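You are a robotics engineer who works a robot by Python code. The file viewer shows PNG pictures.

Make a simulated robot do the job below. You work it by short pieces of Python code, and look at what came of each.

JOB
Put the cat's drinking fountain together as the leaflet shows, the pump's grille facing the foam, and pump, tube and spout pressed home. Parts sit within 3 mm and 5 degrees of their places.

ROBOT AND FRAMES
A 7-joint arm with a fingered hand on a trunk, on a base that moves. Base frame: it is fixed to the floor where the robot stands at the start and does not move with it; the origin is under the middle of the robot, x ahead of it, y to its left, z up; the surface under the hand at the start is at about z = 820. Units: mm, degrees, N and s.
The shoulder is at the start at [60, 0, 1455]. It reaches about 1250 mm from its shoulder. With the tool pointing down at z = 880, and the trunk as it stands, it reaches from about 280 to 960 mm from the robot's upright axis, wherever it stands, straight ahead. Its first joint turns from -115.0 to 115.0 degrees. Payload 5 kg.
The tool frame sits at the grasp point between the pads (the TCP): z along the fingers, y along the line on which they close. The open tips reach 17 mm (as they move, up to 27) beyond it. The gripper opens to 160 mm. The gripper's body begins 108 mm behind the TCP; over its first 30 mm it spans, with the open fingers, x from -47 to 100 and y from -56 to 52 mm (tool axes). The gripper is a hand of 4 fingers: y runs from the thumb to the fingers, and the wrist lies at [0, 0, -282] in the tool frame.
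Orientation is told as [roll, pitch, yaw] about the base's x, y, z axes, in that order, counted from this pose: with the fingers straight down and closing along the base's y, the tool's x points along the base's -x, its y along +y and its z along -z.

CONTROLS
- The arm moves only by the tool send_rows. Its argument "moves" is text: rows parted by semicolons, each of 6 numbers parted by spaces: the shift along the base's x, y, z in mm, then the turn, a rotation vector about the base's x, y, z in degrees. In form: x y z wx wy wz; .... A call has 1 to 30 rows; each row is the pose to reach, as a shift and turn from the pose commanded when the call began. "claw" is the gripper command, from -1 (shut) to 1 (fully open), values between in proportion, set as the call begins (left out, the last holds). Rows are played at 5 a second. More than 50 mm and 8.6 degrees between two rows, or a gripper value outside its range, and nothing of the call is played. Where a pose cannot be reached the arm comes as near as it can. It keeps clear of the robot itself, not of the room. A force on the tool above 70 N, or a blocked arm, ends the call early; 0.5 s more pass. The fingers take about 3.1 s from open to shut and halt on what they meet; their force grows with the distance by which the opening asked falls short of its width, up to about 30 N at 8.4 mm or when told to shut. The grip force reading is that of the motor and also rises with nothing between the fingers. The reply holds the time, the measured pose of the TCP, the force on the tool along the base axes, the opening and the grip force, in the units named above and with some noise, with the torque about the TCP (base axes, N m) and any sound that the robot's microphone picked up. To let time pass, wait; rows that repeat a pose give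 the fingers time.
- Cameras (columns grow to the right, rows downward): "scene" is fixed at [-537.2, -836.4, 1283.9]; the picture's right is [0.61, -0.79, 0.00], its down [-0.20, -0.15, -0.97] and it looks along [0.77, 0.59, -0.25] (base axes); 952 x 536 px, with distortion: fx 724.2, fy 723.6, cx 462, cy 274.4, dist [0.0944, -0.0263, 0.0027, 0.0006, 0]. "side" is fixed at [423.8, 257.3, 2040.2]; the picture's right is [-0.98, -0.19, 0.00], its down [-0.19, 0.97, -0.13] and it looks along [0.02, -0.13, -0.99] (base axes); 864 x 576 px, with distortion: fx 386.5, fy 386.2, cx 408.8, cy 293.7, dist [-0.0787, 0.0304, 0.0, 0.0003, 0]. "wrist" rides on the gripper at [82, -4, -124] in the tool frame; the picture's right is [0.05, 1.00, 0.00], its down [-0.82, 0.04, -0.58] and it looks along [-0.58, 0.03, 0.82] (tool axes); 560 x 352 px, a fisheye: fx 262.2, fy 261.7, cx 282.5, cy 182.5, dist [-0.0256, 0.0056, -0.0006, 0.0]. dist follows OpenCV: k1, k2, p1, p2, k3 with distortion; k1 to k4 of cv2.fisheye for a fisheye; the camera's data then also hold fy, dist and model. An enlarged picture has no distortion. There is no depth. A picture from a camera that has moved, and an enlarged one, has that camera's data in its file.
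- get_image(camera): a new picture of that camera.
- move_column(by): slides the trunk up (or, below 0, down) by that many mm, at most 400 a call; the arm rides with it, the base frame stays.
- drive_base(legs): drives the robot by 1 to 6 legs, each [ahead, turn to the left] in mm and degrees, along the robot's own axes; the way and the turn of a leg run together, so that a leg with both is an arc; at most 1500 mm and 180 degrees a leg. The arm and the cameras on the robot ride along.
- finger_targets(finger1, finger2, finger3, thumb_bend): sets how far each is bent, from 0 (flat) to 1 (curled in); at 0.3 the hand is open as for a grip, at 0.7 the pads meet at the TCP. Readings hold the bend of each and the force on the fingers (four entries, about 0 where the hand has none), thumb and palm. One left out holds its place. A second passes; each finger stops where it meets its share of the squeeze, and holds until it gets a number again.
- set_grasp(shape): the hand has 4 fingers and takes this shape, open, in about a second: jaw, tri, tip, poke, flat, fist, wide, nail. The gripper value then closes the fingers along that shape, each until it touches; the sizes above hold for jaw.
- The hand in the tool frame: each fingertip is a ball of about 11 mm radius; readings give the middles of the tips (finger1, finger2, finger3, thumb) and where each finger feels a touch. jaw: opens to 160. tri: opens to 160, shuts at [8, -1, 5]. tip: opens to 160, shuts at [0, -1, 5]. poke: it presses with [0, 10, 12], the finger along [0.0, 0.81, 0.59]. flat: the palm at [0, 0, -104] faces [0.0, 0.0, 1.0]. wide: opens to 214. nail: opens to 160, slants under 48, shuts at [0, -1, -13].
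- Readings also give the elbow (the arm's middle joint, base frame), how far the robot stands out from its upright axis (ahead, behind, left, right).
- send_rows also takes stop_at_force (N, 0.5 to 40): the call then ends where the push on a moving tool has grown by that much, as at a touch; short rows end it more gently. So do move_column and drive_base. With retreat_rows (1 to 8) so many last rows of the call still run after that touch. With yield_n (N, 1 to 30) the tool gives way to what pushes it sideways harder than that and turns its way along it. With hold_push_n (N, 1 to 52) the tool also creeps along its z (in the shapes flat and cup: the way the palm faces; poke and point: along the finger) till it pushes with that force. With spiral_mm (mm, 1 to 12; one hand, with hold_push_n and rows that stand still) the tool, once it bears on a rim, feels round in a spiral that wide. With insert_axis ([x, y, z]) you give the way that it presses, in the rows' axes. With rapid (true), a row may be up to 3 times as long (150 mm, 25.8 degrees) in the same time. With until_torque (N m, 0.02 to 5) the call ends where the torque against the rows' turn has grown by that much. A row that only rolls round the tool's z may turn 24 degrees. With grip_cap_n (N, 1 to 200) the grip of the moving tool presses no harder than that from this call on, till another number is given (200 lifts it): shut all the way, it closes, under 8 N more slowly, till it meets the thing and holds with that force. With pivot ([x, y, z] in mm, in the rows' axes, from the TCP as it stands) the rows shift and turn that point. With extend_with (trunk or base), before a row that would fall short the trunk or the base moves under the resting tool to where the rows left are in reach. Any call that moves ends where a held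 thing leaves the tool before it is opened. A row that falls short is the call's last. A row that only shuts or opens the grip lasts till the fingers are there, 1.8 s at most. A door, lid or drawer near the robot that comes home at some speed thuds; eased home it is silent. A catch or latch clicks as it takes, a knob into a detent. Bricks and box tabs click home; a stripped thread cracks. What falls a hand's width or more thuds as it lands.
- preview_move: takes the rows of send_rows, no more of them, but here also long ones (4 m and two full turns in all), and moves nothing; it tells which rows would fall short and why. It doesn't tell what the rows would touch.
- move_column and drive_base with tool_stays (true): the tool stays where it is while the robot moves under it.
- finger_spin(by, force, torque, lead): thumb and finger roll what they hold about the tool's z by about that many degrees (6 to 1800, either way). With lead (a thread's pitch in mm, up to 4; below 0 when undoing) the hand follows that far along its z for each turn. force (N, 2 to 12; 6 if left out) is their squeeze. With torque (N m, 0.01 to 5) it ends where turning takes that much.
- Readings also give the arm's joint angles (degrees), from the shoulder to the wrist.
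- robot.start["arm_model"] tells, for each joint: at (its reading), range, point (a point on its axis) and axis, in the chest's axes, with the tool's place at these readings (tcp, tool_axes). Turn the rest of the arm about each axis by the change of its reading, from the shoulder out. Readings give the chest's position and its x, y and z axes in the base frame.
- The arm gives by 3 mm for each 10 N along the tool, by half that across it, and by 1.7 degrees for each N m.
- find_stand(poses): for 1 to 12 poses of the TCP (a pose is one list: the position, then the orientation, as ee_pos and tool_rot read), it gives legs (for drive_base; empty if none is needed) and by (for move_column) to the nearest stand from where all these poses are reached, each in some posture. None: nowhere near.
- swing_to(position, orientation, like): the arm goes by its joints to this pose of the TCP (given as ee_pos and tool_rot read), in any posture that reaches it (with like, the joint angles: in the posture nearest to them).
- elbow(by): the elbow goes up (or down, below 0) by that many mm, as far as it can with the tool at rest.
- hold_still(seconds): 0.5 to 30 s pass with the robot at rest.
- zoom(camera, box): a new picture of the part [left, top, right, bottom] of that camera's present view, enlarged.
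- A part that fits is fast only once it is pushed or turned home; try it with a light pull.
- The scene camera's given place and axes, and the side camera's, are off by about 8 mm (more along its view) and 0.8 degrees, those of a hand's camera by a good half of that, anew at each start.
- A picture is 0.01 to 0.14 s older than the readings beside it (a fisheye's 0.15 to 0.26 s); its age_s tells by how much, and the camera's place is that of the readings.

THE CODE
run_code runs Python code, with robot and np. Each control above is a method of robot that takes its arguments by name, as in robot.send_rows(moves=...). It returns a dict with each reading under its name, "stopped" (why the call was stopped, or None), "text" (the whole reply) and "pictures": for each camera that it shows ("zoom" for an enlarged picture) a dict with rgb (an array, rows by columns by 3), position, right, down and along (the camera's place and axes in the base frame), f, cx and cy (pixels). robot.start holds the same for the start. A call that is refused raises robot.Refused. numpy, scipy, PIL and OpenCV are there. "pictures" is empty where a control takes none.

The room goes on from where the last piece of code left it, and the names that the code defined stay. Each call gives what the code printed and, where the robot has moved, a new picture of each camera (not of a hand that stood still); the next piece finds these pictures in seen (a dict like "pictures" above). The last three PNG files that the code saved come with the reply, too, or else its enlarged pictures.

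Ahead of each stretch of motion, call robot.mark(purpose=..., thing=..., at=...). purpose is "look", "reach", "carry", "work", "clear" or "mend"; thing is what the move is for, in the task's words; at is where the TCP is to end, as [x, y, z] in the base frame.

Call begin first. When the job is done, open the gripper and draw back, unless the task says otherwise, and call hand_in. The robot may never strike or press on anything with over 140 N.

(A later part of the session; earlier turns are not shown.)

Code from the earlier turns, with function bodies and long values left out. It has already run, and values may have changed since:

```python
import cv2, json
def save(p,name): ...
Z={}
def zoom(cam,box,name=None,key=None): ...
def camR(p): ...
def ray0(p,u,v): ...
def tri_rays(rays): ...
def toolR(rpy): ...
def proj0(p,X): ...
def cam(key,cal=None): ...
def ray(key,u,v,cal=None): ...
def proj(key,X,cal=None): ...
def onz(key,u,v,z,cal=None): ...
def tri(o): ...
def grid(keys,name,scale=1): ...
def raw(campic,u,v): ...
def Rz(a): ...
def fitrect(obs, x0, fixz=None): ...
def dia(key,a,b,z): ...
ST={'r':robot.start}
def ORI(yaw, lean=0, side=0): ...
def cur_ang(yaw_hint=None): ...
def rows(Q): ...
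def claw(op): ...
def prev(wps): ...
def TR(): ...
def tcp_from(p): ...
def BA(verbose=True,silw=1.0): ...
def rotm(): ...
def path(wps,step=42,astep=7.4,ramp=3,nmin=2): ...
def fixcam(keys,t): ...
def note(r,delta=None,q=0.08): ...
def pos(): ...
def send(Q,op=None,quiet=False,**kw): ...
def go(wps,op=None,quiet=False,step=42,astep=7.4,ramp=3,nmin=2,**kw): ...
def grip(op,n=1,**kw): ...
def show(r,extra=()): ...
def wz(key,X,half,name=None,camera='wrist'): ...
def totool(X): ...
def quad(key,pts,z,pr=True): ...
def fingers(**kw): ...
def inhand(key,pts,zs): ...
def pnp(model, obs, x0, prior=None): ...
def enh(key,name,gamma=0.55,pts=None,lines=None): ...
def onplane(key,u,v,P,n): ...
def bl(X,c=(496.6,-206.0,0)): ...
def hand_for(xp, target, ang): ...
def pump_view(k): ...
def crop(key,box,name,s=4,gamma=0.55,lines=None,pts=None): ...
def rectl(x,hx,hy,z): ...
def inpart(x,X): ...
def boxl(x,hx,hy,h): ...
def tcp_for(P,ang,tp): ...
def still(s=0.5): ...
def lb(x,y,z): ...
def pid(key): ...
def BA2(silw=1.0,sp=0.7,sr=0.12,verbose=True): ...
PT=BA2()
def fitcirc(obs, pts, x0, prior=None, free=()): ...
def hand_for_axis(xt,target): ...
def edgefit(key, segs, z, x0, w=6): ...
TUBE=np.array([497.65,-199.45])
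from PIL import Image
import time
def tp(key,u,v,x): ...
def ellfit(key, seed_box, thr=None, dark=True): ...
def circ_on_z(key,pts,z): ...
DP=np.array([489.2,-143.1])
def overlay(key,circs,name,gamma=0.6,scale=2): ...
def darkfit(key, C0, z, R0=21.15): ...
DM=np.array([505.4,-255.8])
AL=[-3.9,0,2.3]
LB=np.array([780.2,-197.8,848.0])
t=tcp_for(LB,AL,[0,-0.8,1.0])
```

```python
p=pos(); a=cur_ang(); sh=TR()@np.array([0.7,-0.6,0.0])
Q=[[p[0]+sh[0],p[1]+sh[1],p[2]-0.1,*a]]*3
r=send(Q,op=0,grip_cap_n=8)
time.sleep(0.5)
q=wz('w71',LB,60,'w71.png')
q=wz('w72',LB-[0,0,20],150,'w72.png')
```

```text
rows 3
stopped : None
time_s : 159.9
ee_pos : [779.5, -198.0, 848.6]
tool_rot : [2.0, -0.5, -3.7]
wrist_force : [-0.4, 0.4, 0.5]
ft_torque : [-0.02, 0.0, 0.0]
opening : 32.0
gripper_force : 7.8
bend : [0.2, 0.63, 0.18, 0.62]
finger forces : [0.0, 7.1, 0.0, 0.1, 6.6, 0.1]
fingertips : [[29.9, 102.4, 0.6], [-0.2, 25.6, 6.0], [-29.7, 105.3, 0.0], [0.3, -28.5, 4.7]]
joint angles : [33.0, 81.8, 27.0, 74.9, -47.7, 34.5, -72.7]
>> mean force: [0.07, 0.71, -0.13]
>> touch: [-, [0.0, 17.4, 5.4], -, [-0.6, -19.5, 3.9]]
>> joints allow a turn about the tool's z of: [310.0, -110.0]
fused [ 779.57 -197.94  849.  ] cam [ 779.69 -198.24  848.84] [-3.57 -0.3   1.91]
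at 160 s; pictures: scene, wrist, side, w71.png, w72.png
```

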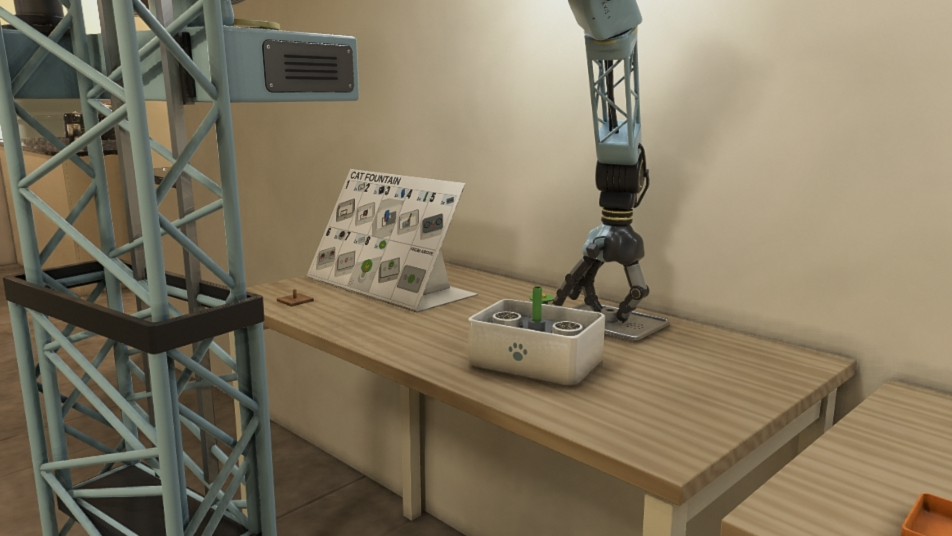

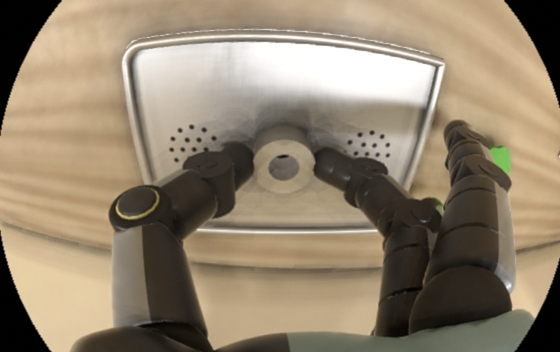

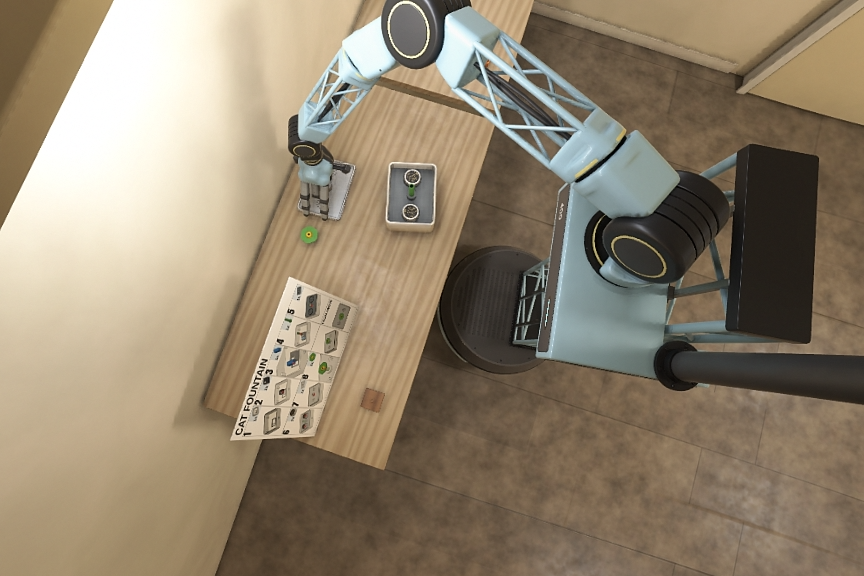

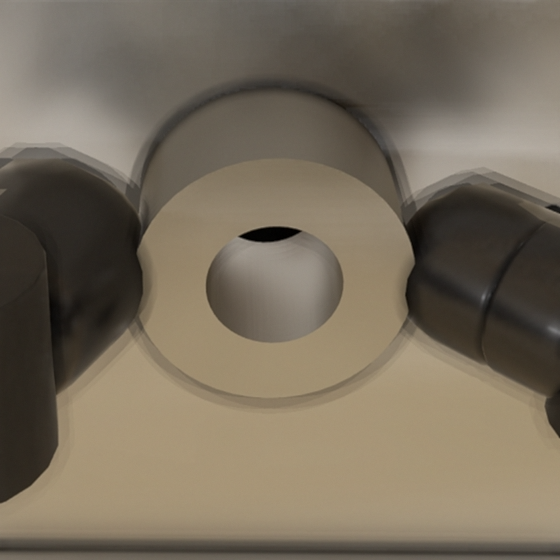

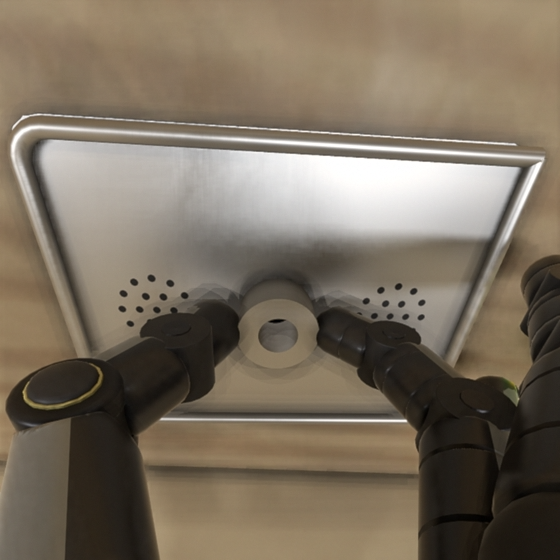

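```python
Lw=lambda k: Z[k]
q=wz('w73',LB+[-10,-57,-20],40,'w73.png'); q=wz('w74',LB+[-5,57,-20],40,'w74.png')
T0=(ST['t'].copy(),TR().copy())
p=pos(); a=cur_ang()
robot.mark(purpose='carry',thing='lid',at=[498,-199,930])
r=send([[p[0],p[1],p[2]+dz,*a] for dz in (1.5,4,9,16)])
time.sleep(0.5)
q=wz('w75',ST['t']-[0,0,21],150,'w75.png')
im=np.dstack([Z['w72']['rgb'].mean(2),Z['w75']['rgb'].mean(2),Z['w75']['rgb'].mean(2)]).astype(np.uint8); Image.fromarray(im).save('d.png')
q=wz('c75',LB,45,'c75.png',camera='scene')
```

```text
rows 4
stopped : None
time_s : 161.2
ee_pos : [780.2, -197.8, 864.6]
tool_rot : [2.0, -0.5, -3.7]
wrist_force : [0.4, 0.5, -1.4]
ft_torque : [0.04, 0.0, 0.01]
opening : 31.9
gripper_force : 7.8
bend : [0.27, 0.63, 0.27, 0.62]
finger forces : [0.0, 7.0, 0.0, 0.0, 7.0, 0.0]
fingertips : [[30.9, 93.9, 3.4], [-0.2, 25.6, 6.0], [-30.1, 93.9, 5.0], [0.3, -28.5, 4.7]]
joint angles : [33.8, 80.7, 28.2, 76.1, -48.9, 35.3, -71.9]
>> touch: [-, [-0.6, 16.8, 6.2], -, [-0.1, -18.7, 4.1]]
>> joints allow a turn about the tool's z of: [310.0, -110.0]
fused [ 779.91 -197.97  864.93] cam [ 781.32 -198.29  864.95] [-3.61 -0.3   1.97]
at 161 s; pictures: scene, wrist, side, w75.png, d.png, c75.png
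```

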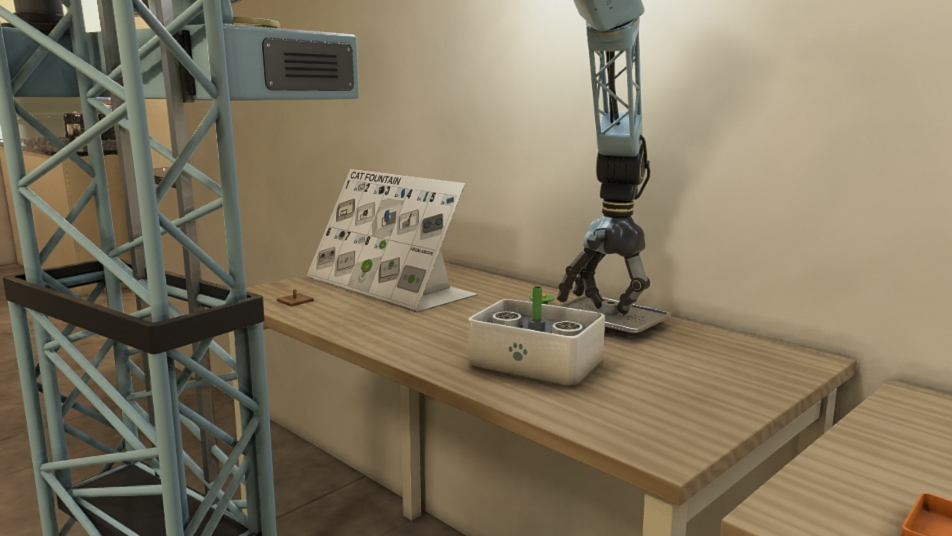

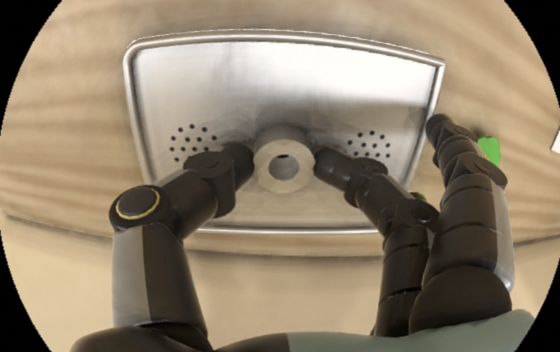

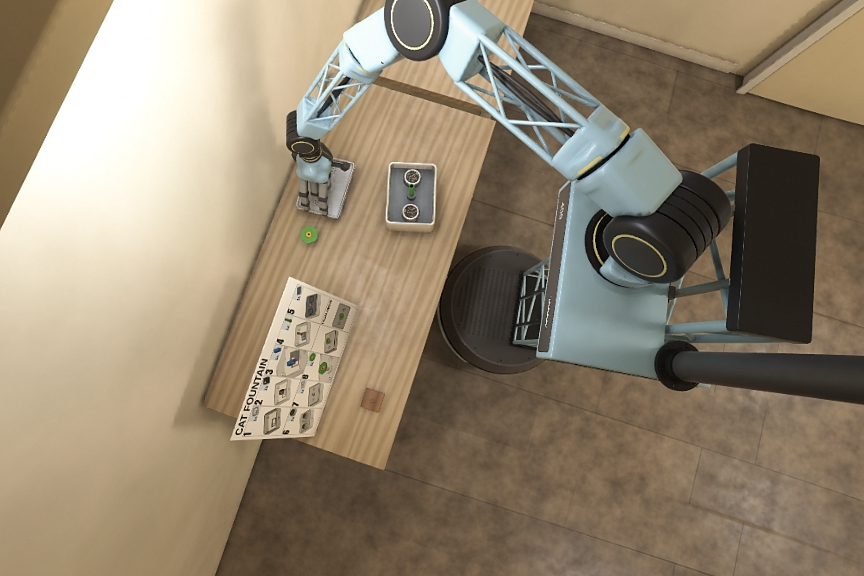

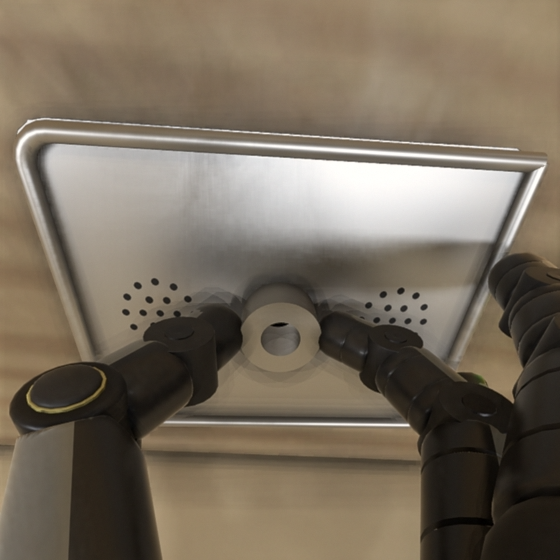

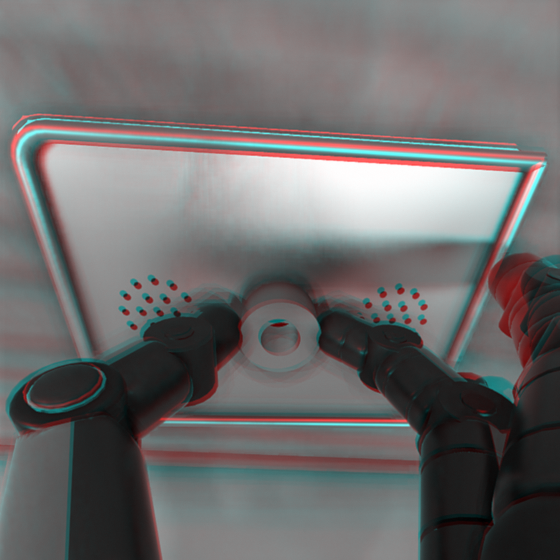

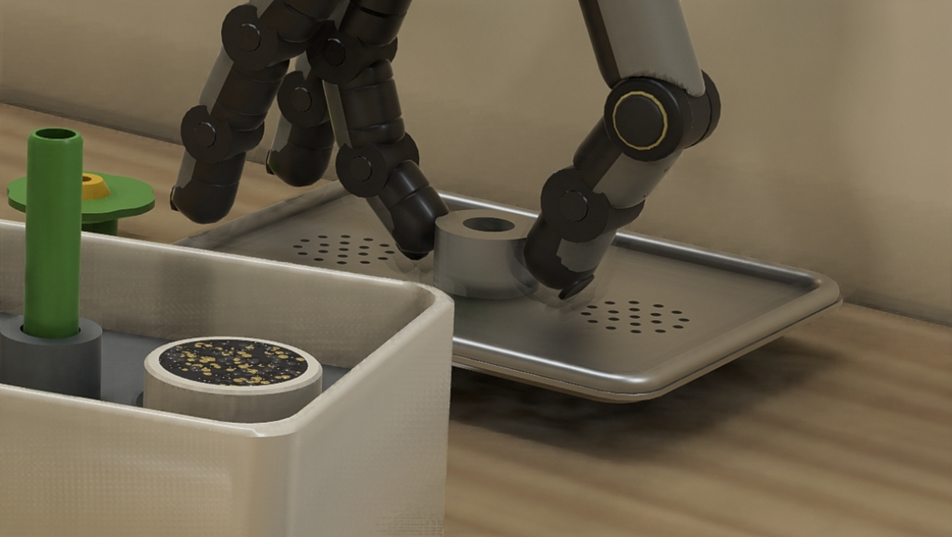

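```python
k='w71'
for z in (847.5,848,848.5):
    x2,e=circ_on_z(k,[(206,285),(343.5,285),(275,226.5),(274,342.5)],z); print(z,x2,((np.r_[x2[:2],z]-T0[0])@T0[1]).round(2))
e1=onz('w72',60,129,832.5); e2=onz('w72',510,157.5,832.5); print(e1,e2,np.degrees(np.arctan2(*(e2-e1)[[1,0]])))
e1=onz('w72',170,419.5,832.5); e2=onz('w72',400,420.5,832.5); print(e1,e2,np.degrees(np.arctan2(*(e2-e1)[[1,0]])))
x2,e=circ_on_z(k,[(206,285),(343.5,285),(275,226.5),(274,342.5)],848)
LT=(np.r_[x2[:2],848]-T0[0])@T0[1]; LN=np.array([0,0,1.])@T0[1]
a0=np.array([-3.57,-0.3,1.91]); AP=[a0[0]+8.15+3.95,a0[1],a0[2]]
TB=np.array([497.5,-199.7])
t=tcp_for([*TB,1000],AP,LT); print(t)
p=pos()
r=go([[770,-198,915,*a0],[680,-198.5,985,0,a0[1],a0[2]],[550,-199,1010,6.5,a0[1],a0[2]],t],step=32)
time.sleep(0.5)
q=wz('w76',ST['t']-[0,0,21],150,'w76.png')
q=wz('c76',[*TB,955],55,'c76.png',camera='scene')
q=wz('s76',[*TB,955],55,'s76.png',camera='side')
```

```text
847.5 [ 780.44 -198.35    8.81] [-0.88 -0.41  1.49]
848 [ 780.12 -198.37    8.78] [-0.57 -0.43  0.99]
848.5 [ 779.8  -198.39    8.75] [-0.25 -0.45  0.48]
[ 703.55 -271.22  832.5 ] [ 715.05 -110.75  832.5 ] 85.90298810271096
[ 845.29 -261.78  832.5 ] [ 853.83 -124.27  832.5 ] 86.44665935035158
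[ 496.87 -199.4  1001.      8.53   -0.3     1.91]
rows 14
stopped : None
time_s : 164.4
ee_pos : [497.3, -199.9, 1000.9]
tool_rot : [2.1, -0.4, 8.0]
wrist_force : [-0.2, 0.0, -2.6]
ft_torque : [0.0, -0.01, 0.0]
opening : 31.8
gripper_force : 7.4
bend : [0.27, 0.63, 0.27, 0.62]
finger forces : [0.0, 6.9, 0.0, 0.0, 6.9, 0.0]
fingertips : [[30.9, 93.9, 3.4], [-0.2, 25.6, 6.0], [-30.1, 93.9, 5.0], [0.3, -28.5, 4.7]]
joint angles : [37.4, 51.8, 12.8, 125.9, -64.3, 9.1, -63.2]
>> touch: [-, [-0.4, 17.2, 6.5], -, [0.3, -18.8, 3.2]]
>> joints allow a turn about the tool's z of: [360.0, -120.0]
fused [ 496.84 -199.41 1000.53] cam [ 496.29 -198.97 1000.76] [ 8.08 -0.29  2.11]
at 164 s; pictures: scene, wrist, side, w76.png, c76.png, s76.png
```

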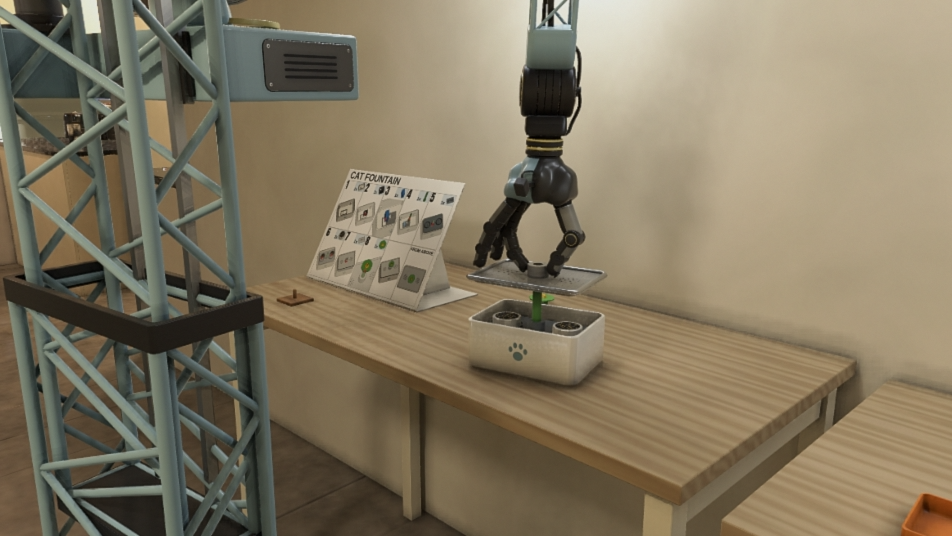

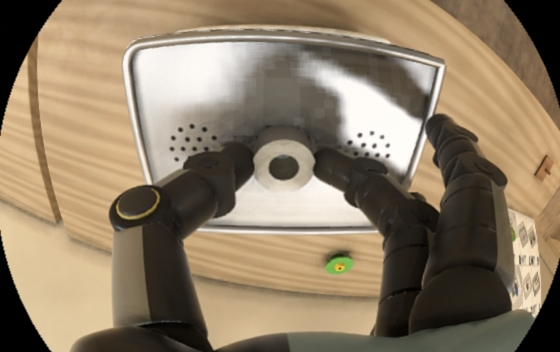

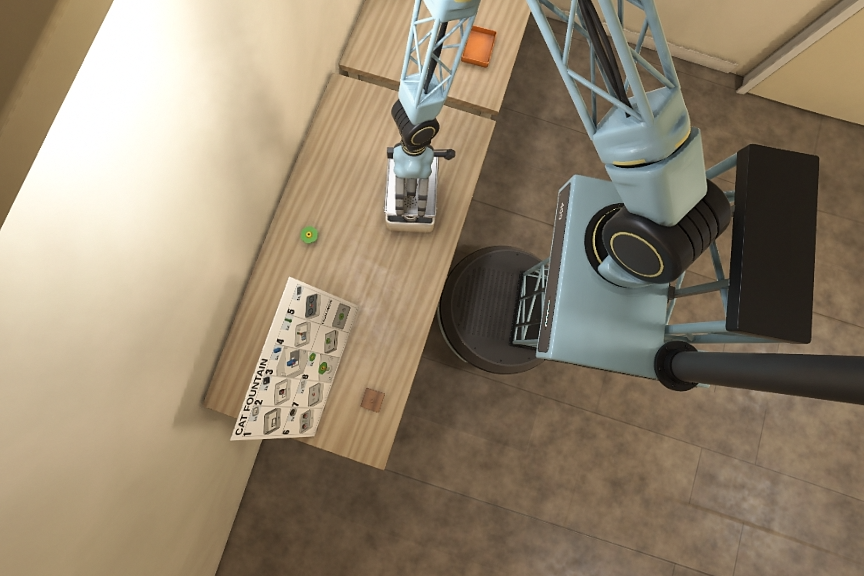

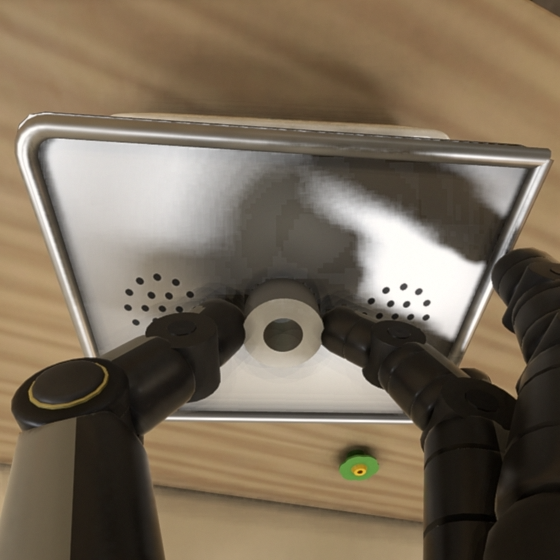

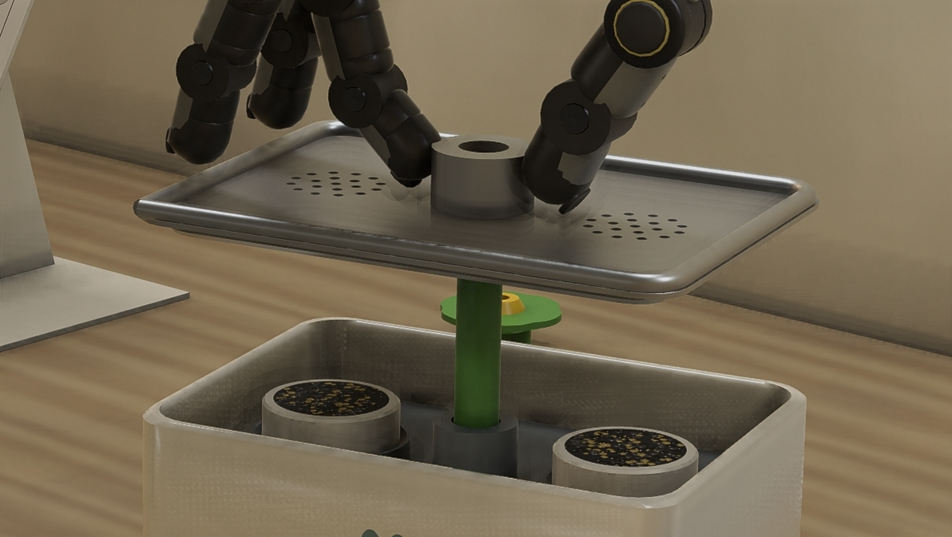

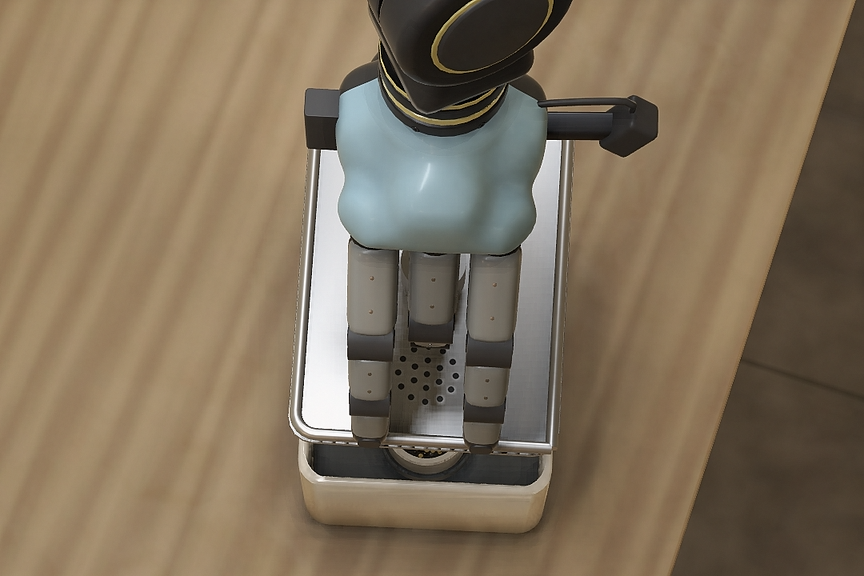

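```python
B=ST['t']+TR()@LT; print('boss by hand',B)
print('axis proj',proj('c76',[*TB,B[2]]),proj('c76',[*TB,950]),proj('c76',[*TB,903]),'boss proj',proj('c76',B))
u=np.array([np.cos(np.radians(98.15)),np.sin(np.radians(98.15)),0])
print('hp',tri([('c76',336,184),('s76',426,375)]),'want',np.r_[TB,B[2]-20]+57.3*u)
print('hp side',onz('s76',426,375,B[2]-20),'hm',onz('c76',636,226,B[2]-20),'want',np.r_[TB,B[2]-20]-57.3*u)
print('tube by side',onz('s68',439.5,239.5,958.8), 'scene', proj('c68',[*TB,958.8]))
print(tri([('s68',439.5,239.5),('c68',486.3,73.5)]))
q=wz('c77',[*TB,975],22,'c77.png',camera='scene')
overlay('c77',[([*TB,B[2]],8.8,(255,0,0)),([*TB,B[2]],18,(255,0,0)),([*TB,945],8.1,(255,0,0))],'c77.png',gamma=0.8,scale=1)
```

```text
boss by hand [ 497.46 -199.72  999.53]
axis proj [483.29 147.68] [480.02 285.12] [476.97 413.01] boss proj [483.28 147.71]
hp (array([ 490.79, -142.58,  979.03]), [0.3165807718632555, 0.3165807718633438]) want [ 489.38 -142.98  979.53]
hp side [ 490.56 -142.12  979.53] hm [ 503.2  -257.48  979.53] want [ 505.62 -256.42  979.53]
tube by side [ 497.26 -199.27  958.8 ] scene [486.78  74.5 ]
(array([ 497.38, -199.37,  958.99]), [0.21374875587074524, 0.2137487558707351])
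at 164 s; pictures: c77.png
```

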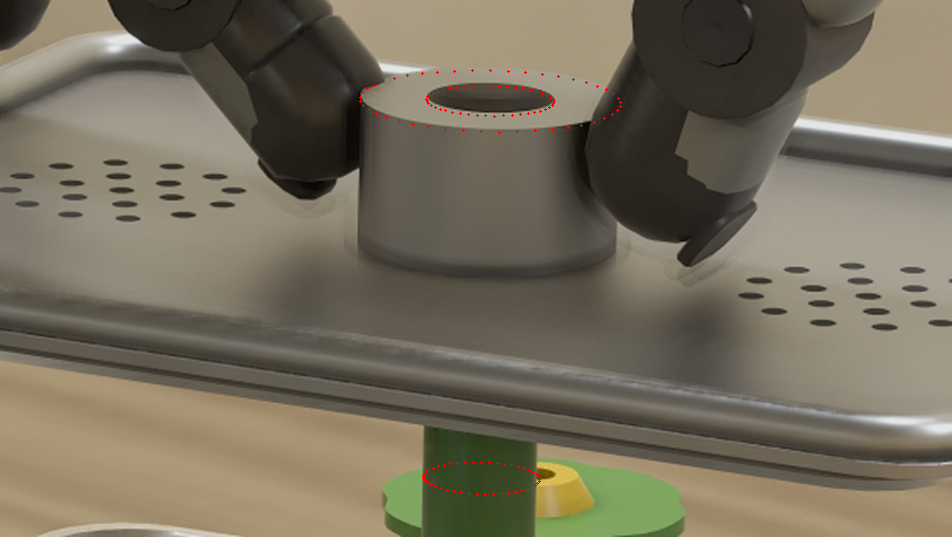

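```python
p=pos(); a=cur_ang(); a2=[a[0]+0.6,a[1],a[2]]
robot.mark(purpose='carry',thing='lid',at=[497,-199,929])
Q=[[p[0]-0.4,p[1]-0.1,z,*a2] for z in [994,988,984,981,978,974,968,958,948,941,937]]
r=send(Q,stop_at_force=3.0)
time.sleep(0.5)
q=wz('w78',ST['t']-[0,0,21],150,'w78.png')
q=wz('c78',[*TB,915],55,'c78.png',camera='scene')
q=wz('s78',[*TB,915],50,'s78.png',camera='side')
```

```text
rows 11
stopped : None
time_s : 167.7
ee_pos : [495.4, -199.8, 936.9]
tool_rot : [2.1, -0.3, 8.6]
wrist_force : [0.3, 0.5, -1.8]
ft_torque : [0.01, 0.0, -0.01]
opening : 31.9
gripper_force : 7.4
bend : [0.27, 0.62, 0.27, 0.62]
finger forces : [0.1, 7.1, 0.0, 0.0, 7.0, 0.0]
fingertips : [[30.9, 93.9, 3.4], [0.0, 25.5, 6.0], [-30.1, 93.9, 5.0], [-0.8, -28.4, 3.5]]
joint angles : [27.8, 58.7, 2.2, 122.2, -66.0, 0.0, -59.2]
>> touch: [-, [-2.0, 18.4, 6.4], -, [-0.2, -18.0, 4.8]]
>> joints allow a turn about the tool's z of: [360.0, -210.0]
fused [ 496.32 -199.7   937.04] cam [ 496.91 -200.12  937.31] [ 8.7  -0.26  2.1 ]
at 168 s; pictures: scene, wrist, side, w78.png, c78.png, s78.png
```

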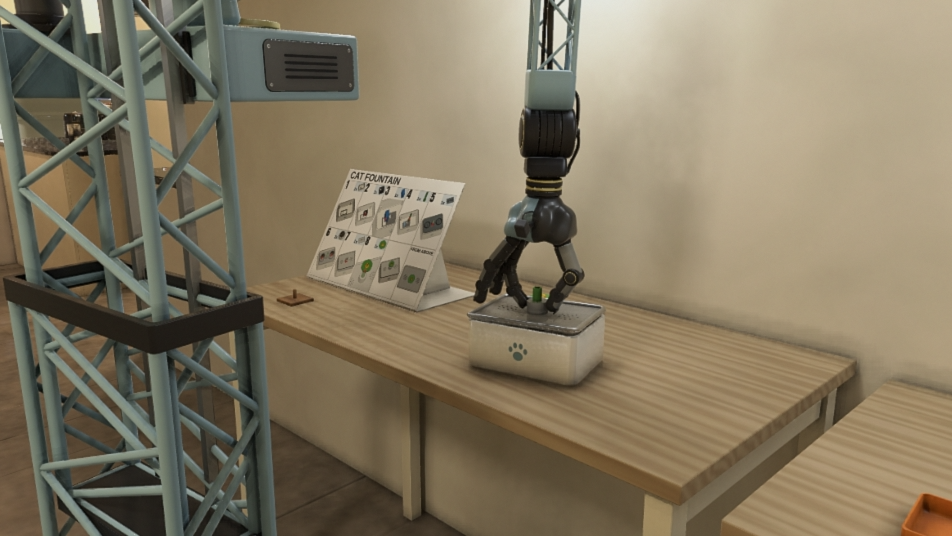

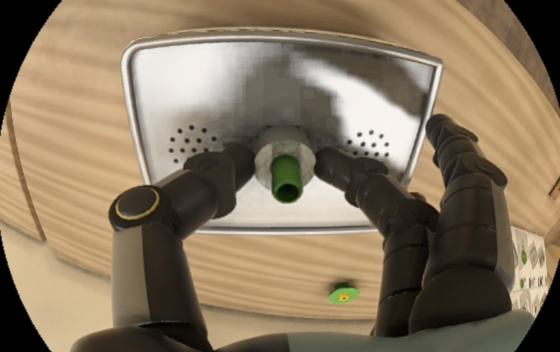

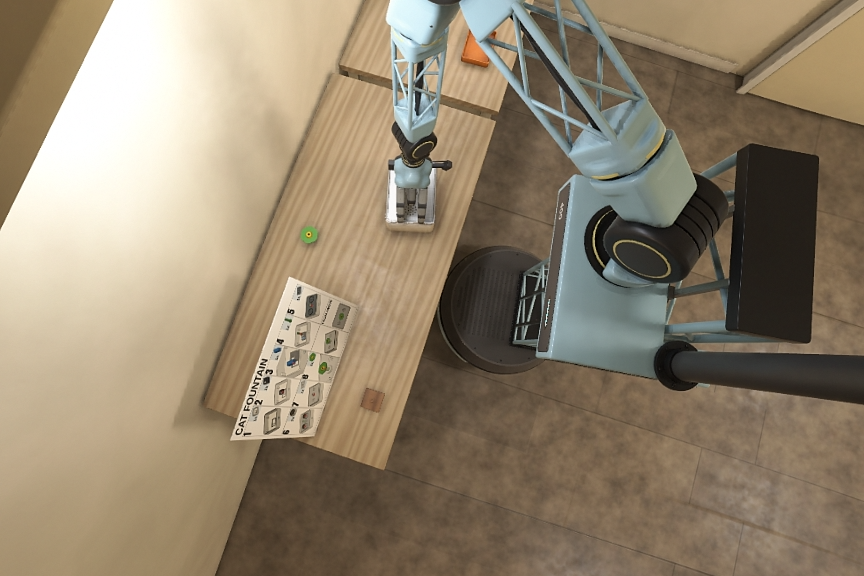

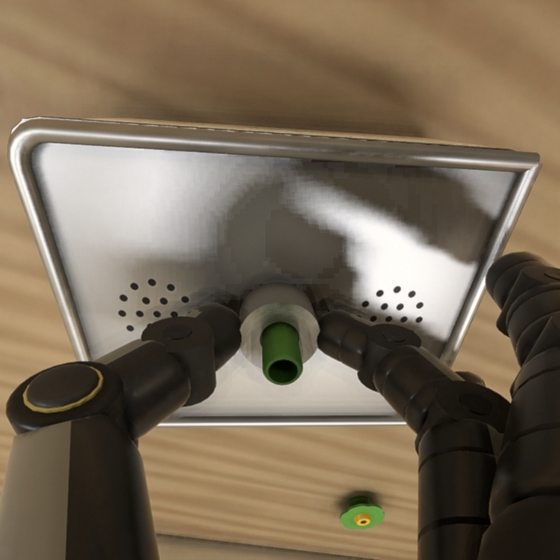

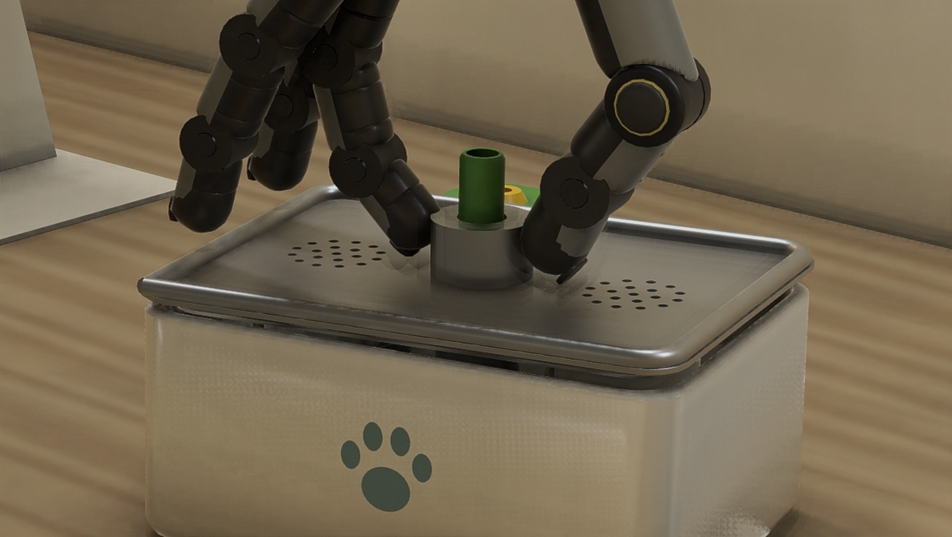

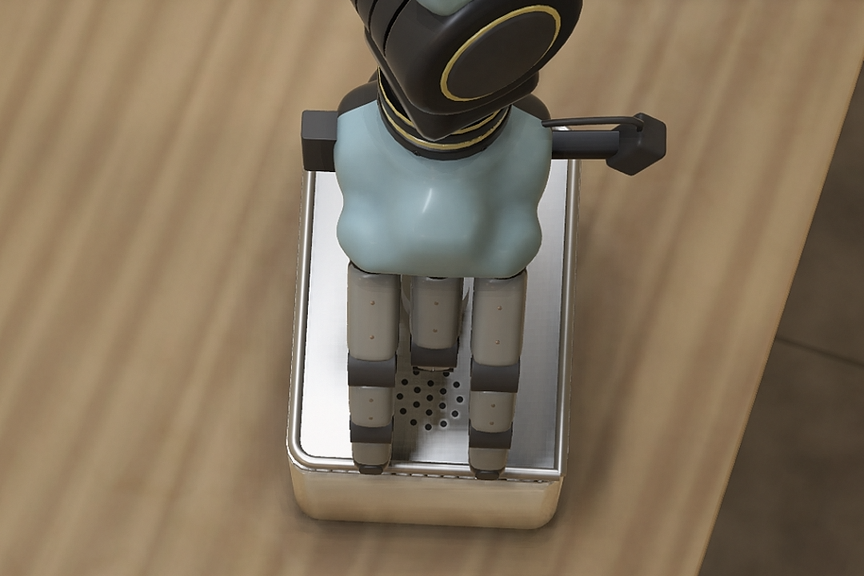

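```python
p=pos(); a=cur_ang()
Q=[[p[0]+0.3,p[1]+0.1,z,*a] for z in [935,933.5,932,930.5,929.3,928.2,927.2]]
r=send(Q,stop_at_force=3.0)
time.sleep(0.5)
q=wz('w79',ST['t']-[0,0,21],150,'w79.png')
q=wz('c79',[*TB,915],50,'c79.png',camera='scene')
q=wz('s79',[*TB,915],50,'s79.png',camera='side')
```

```text
rows 7
stopped : stopped in row 6: the force on the tool changed by as much as was asked; the commanded pose now lies on the row's line, as far along as the tool got
time_s : 169.4
ee_pos : [495.6, -199.6, 930.7]
tool_rot : [2.1, -0.3, 8.7]
wrist_force : [-0.8, -1.1, -1.2]
ft_torque : [0.06, -0.02, 0.01]
opening : 32.6
gripper_force : 8.0
bend : [0.27, 0.62, 0.27, 0.61]
finger forces : [0.0, 7.3, 0.0, 0.0, 7.6, 0.1]
fingertips : [[30.9, 93.9, 3.4], [0.0, 25.5, 6.0], [-30.1, 93.9, 5.0], [-0.7, -28.1, 3.4]]
joint angles : [26.8, 59.4, 1.2, 121.9, -65.8, -0.9, -59.1]
>> touch: [-, [-1.1, 18.9, 5.7], -, [0.1, -18.3, 3.9]]
>> joints allow a turn about the tool's z of: [360.0, -140.0]
>> stopped in row 6: the force on the tool changed by as much as was asked; the commanded pose now lies on the row's line, as far along as the tool got
fused [ 495.65 -199.23  930.86] cam [ 495.71 -198.86  931.03] [ 8.74 -0.21  2.02]
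at 169 s; pictures: scene, wrist, side, w79.png, c79.png, s79.png
```

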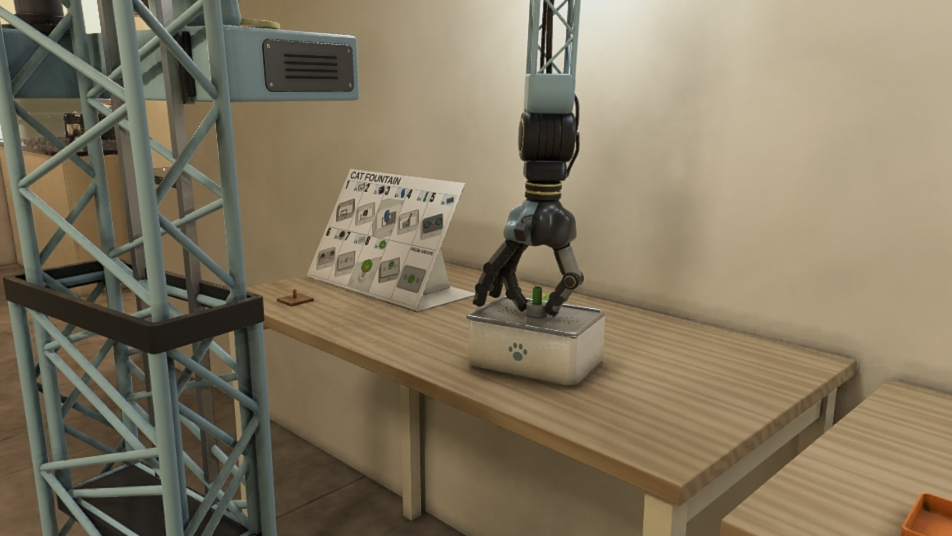

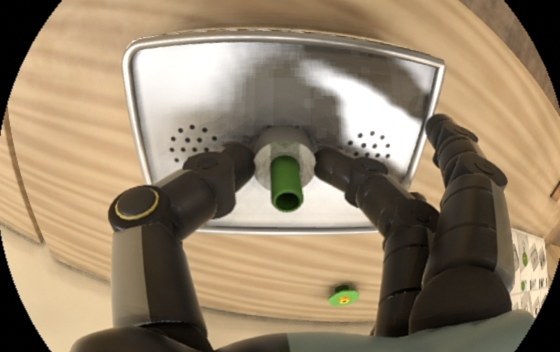

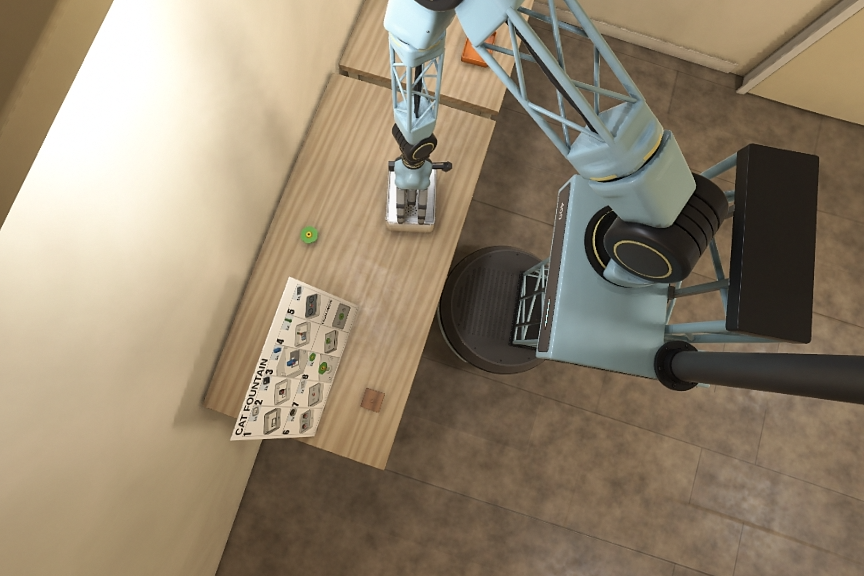

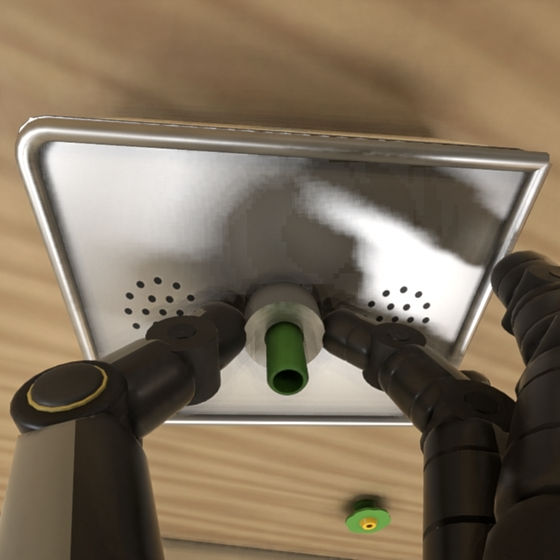

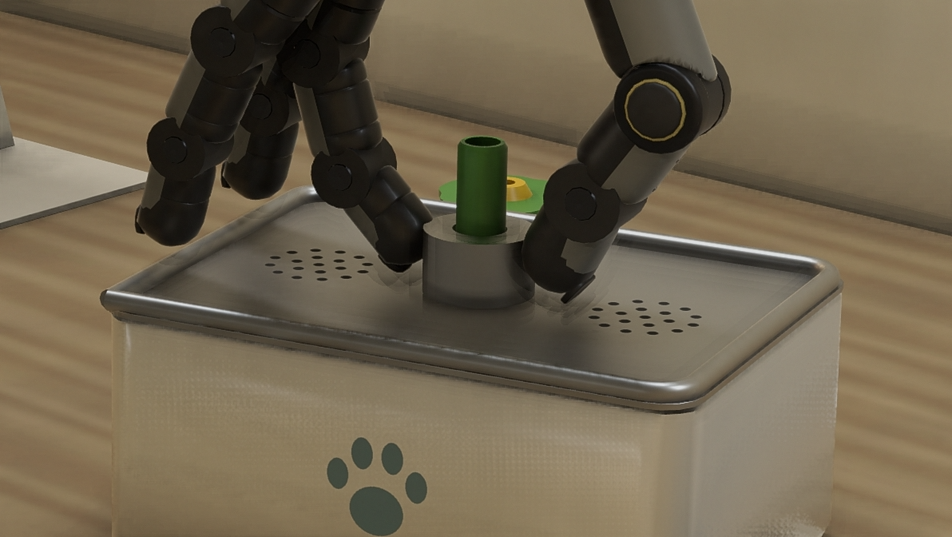

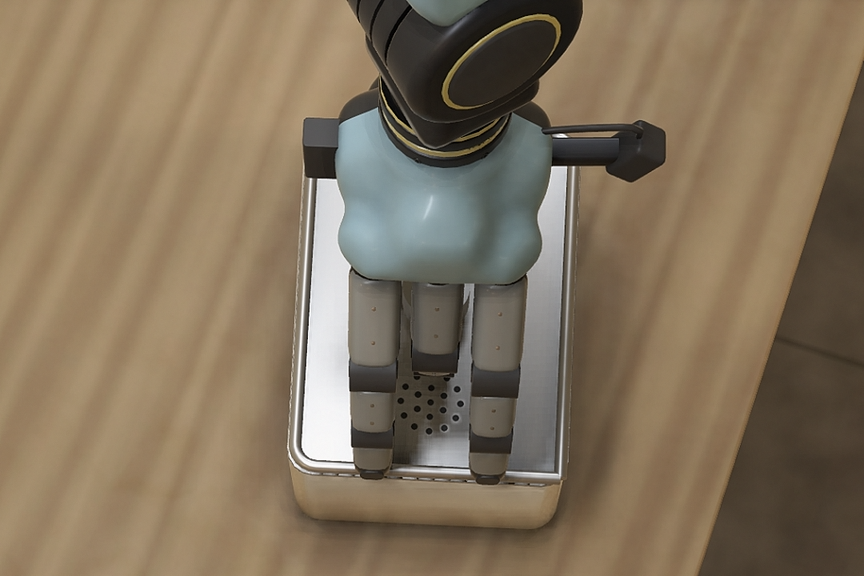

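```python
im=Z['w57']['rgb'].astype(int); m=((im[...,1]-im[...,0]>18)|((im[...,0]-im[...,2]>80))).astype(np.uint8)
m=cv2.morphologyEx(m,cv2.MORPH_CLOSE,np.ones((5,5),np.uint8))
cs,_=cv2.findContours(m,cv2.RETR_EXTERNAL,cv2.CHAIN_APPROX_NONE); c=max(cs,key=len)[:,0,:].astype(float)
q=wz('s80',PT['spout'],14,'s80.png',camera='side')
q=wz('w80',PT['spout'],16,'w80.png')
print('hole',tri([('w57',335.5,324.5),('c76',504,297.5)]))
P=np.array([onz('w57',u_,v_,841)[:2] for u_,v_ in c]); x,e=circ_on_z('w57',c[::4],841); print(x)
ang=np.degrees(np.arctan2(P[:,1]-x[1],P[:,0]-x[0])); rad=np.linalg.norm(P-x[:2],axis=1)
o=np.argsort(ang); 
for a_ in range(-180,180,6):
    k=(ang>=a_-1.5)&(ang<a_+1.5); print(a_,round(rad[k].mean(),1),end=' | ')
zc=np.mean((rad-rad.mean())*np.exp(6j*np.radians(ang))); print(); print('lobe at',np.degrees(np.angle(zc))/6)
```

```text
hole (array([795.72, -28.14, 846.47]), [0.6440714437517471, 0.6440714437519288])
[795.34 -27.69  27.76]
-180 26.5 | -174 26.1 | -168 26.8 | -162 27.7 | -156 28.0 | -150 28.0 | -144 28.1 | -138 28.1 | -132 28.0 | -126 27.5 | -120 26.7 | -114 26.3 | -108 26.8 | -102 27.7 | -96 28.0 | -90 28.1 | -84 28.1 | -78 28.1 | -72 28.0 | -66 27.5 | -60 26.6 | -54 26.2 | -48 26.9 | -42 27.7 | -36 28.0 | -30 28.0 | -24 28.0 | -18 28.0 | -12 27.9 | -6 27.4 | 0 26.6 | 6 26.2 | 12 26.8 | 18 27.7 | 24 28.0 | 30 28.0 | 36 28.0 | 42 28.0 | 48 28.0 | 54 27.5 | 60 26.7 | 66 26.3 | 72 26.9 | 78 27.8 | 84 28.1 | 90 28.1 | 96 28.1 | 102 28.1 | 108 28.0 | 114 27.5 | 120 26.6 | 126 26.3 | 132 26.9 | 138 27.7 | 144 27.9 | 150 28.0 | 156 28.0 | 162 27.9 | 168 27.9 | 174 27.4 | 
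lobe at -24.916539253457785
at 169 s; pictures: s80.png, w80.png
```

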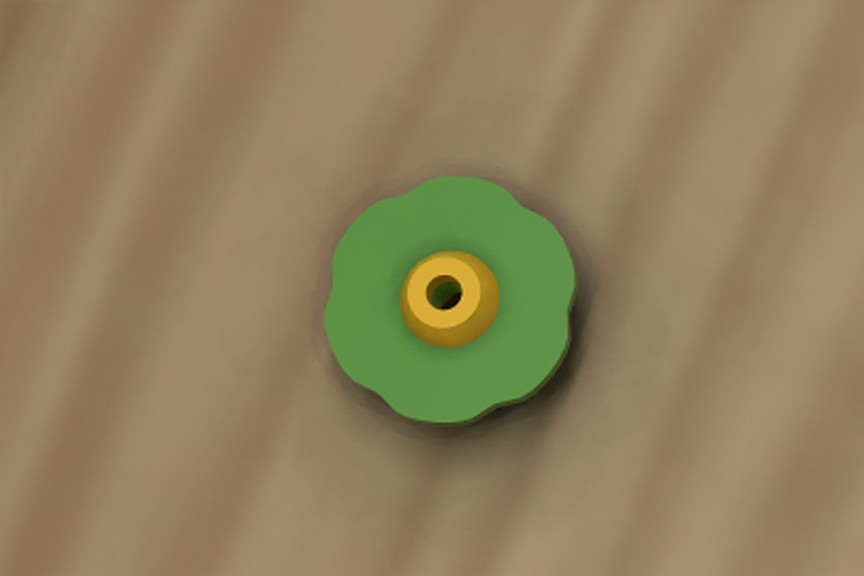

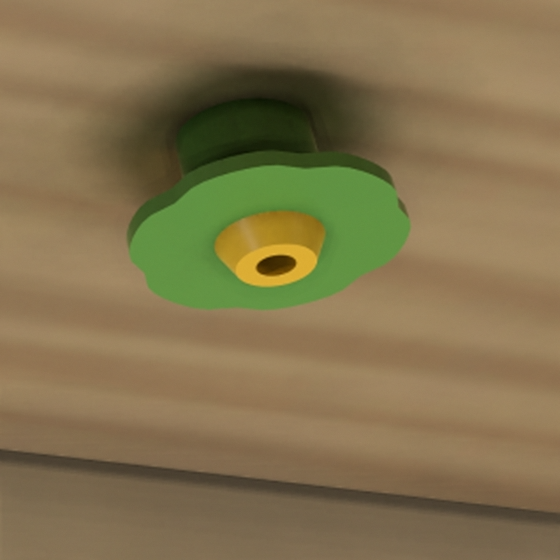

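```python
p1=zoom('scene',[378,256,446,300],'l1.png','c81')
p2=zoom('side',[318,296,368,336],'l2.png','s81')
p3=zoom('scene',[340,236,410,292],'l3.png','c82')
```

```text
at 169 s; pictures: l1.png, l2.png, l3.png
```

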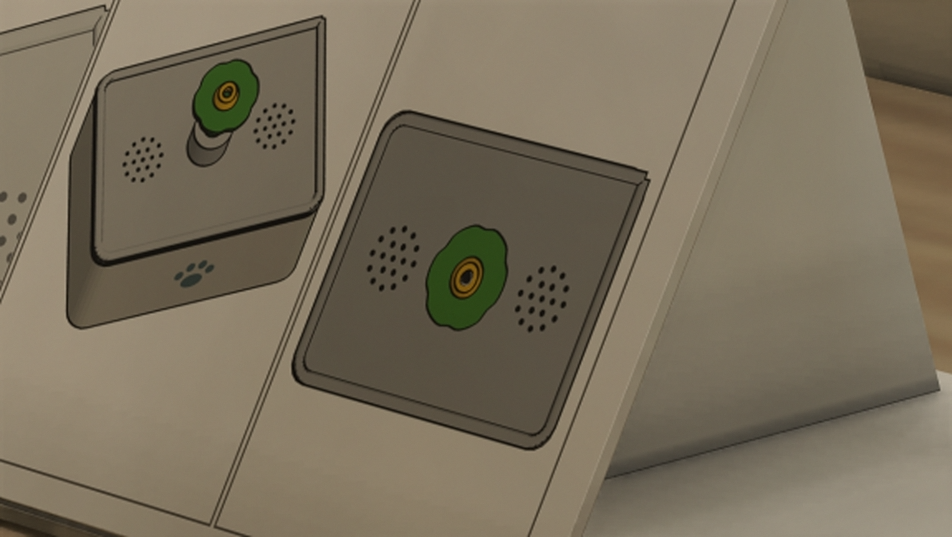

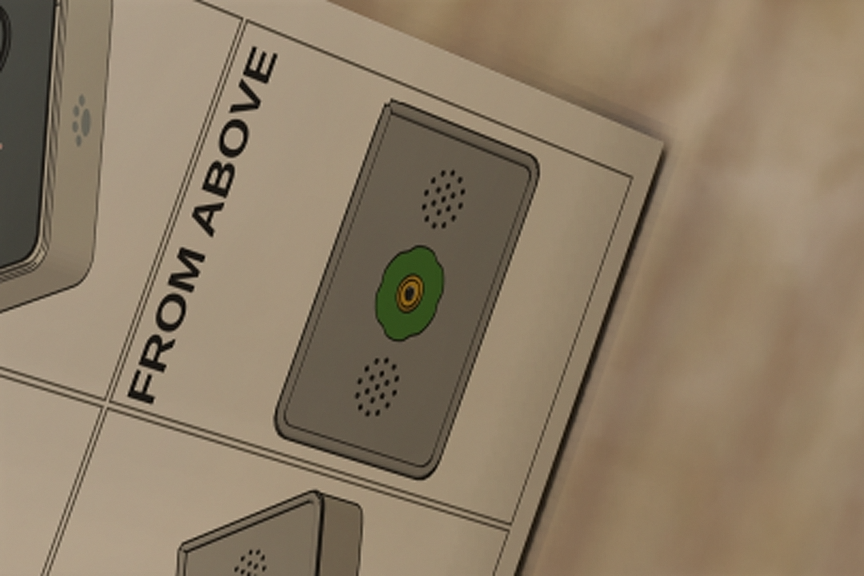

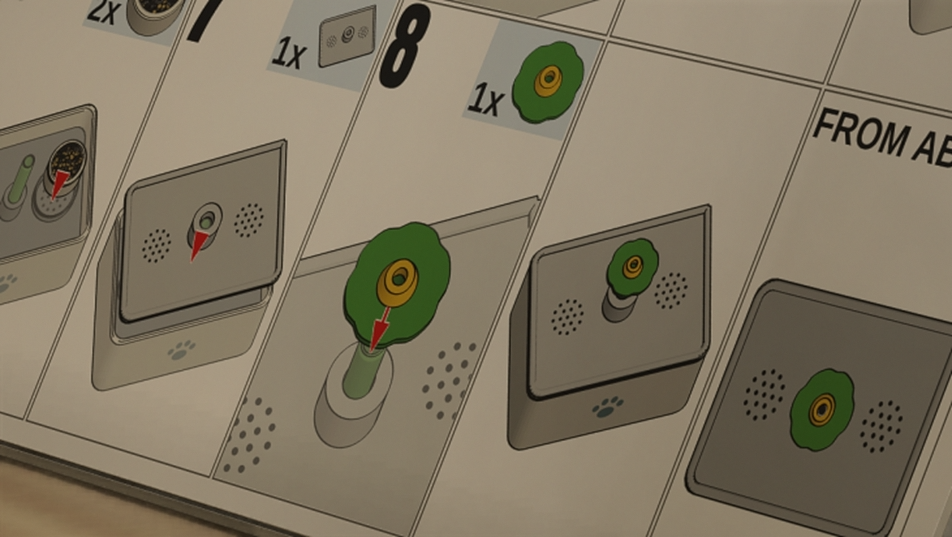

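```python
def rect(key,src,name):
    s=4; W,H=202*s,147*s; off=40
    dst=np.float32([[off,off],[off+W,off],[off+W,off+H],[off,off+H]])
    Hm=cv2.getPerspectiveTransform(np.float32(src),dst); im=cv2.warpPerspective(Z[key]['rgb'],Hm,(W+2*off,H+2*off),flags=cv2.INTER_CUBIC)
    a_=im.astype(int); m=((a_[...,1]-a_[...,0]>8)|((a_[...,0]-a_[...,2]>70))).astype(np.uint8); m=cv2.morphologyEx(m,cv2.MORPH_OPEN,np.ones((5,5),np.uint8))
    cs,_=cv2.findContours(m,cv2.RETR_EXTERNAL,cv2.CHAIN_APPROX_NONE); c=max(cs,key=len)[:,0,:].astype(float)
    M=cv2.moments(c.astype(np.float32)); C=np.array([M['m10'],M['m01']])/M['m00']; d=c-C; ang=np.arctan2(-d[:,1],d[:,0]); rad=np.linalg.norm(d,axis=1)
    A=np.stack([np.ones_like(ang)]+[f(k*ang) for k in (1,2,6) for f in (np.cos,np.sin)],1); co=np.linalg.lstsq(A,rad,rcond=None)[0]
    print(key,'r',co[0]/s,'amp',np.hypot(*co[5:])/s,'lobe at',np.degrees(np.arctan2(co[6],co[5]))/6)
    Image.fromarray(np.clip(im*1.6,0,255).astype(np.uint8)).save(name)
rect('c81',[(394,106),(653,174),(545,456),(286,380)],'r1.png')
rect('s81',[(270,434),(388,98),(544,159),(431,485)],'r2.png')
```

```text
c81 r 26.844985614138082 amp 0.8041503898509862 lobe at 0.5069552746877769
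s81 r 26.93395874175848 amp 0.8376895804453213 lobe at -0.2881961806441255
at 169 s; pictures: r1.png, r2.png
```

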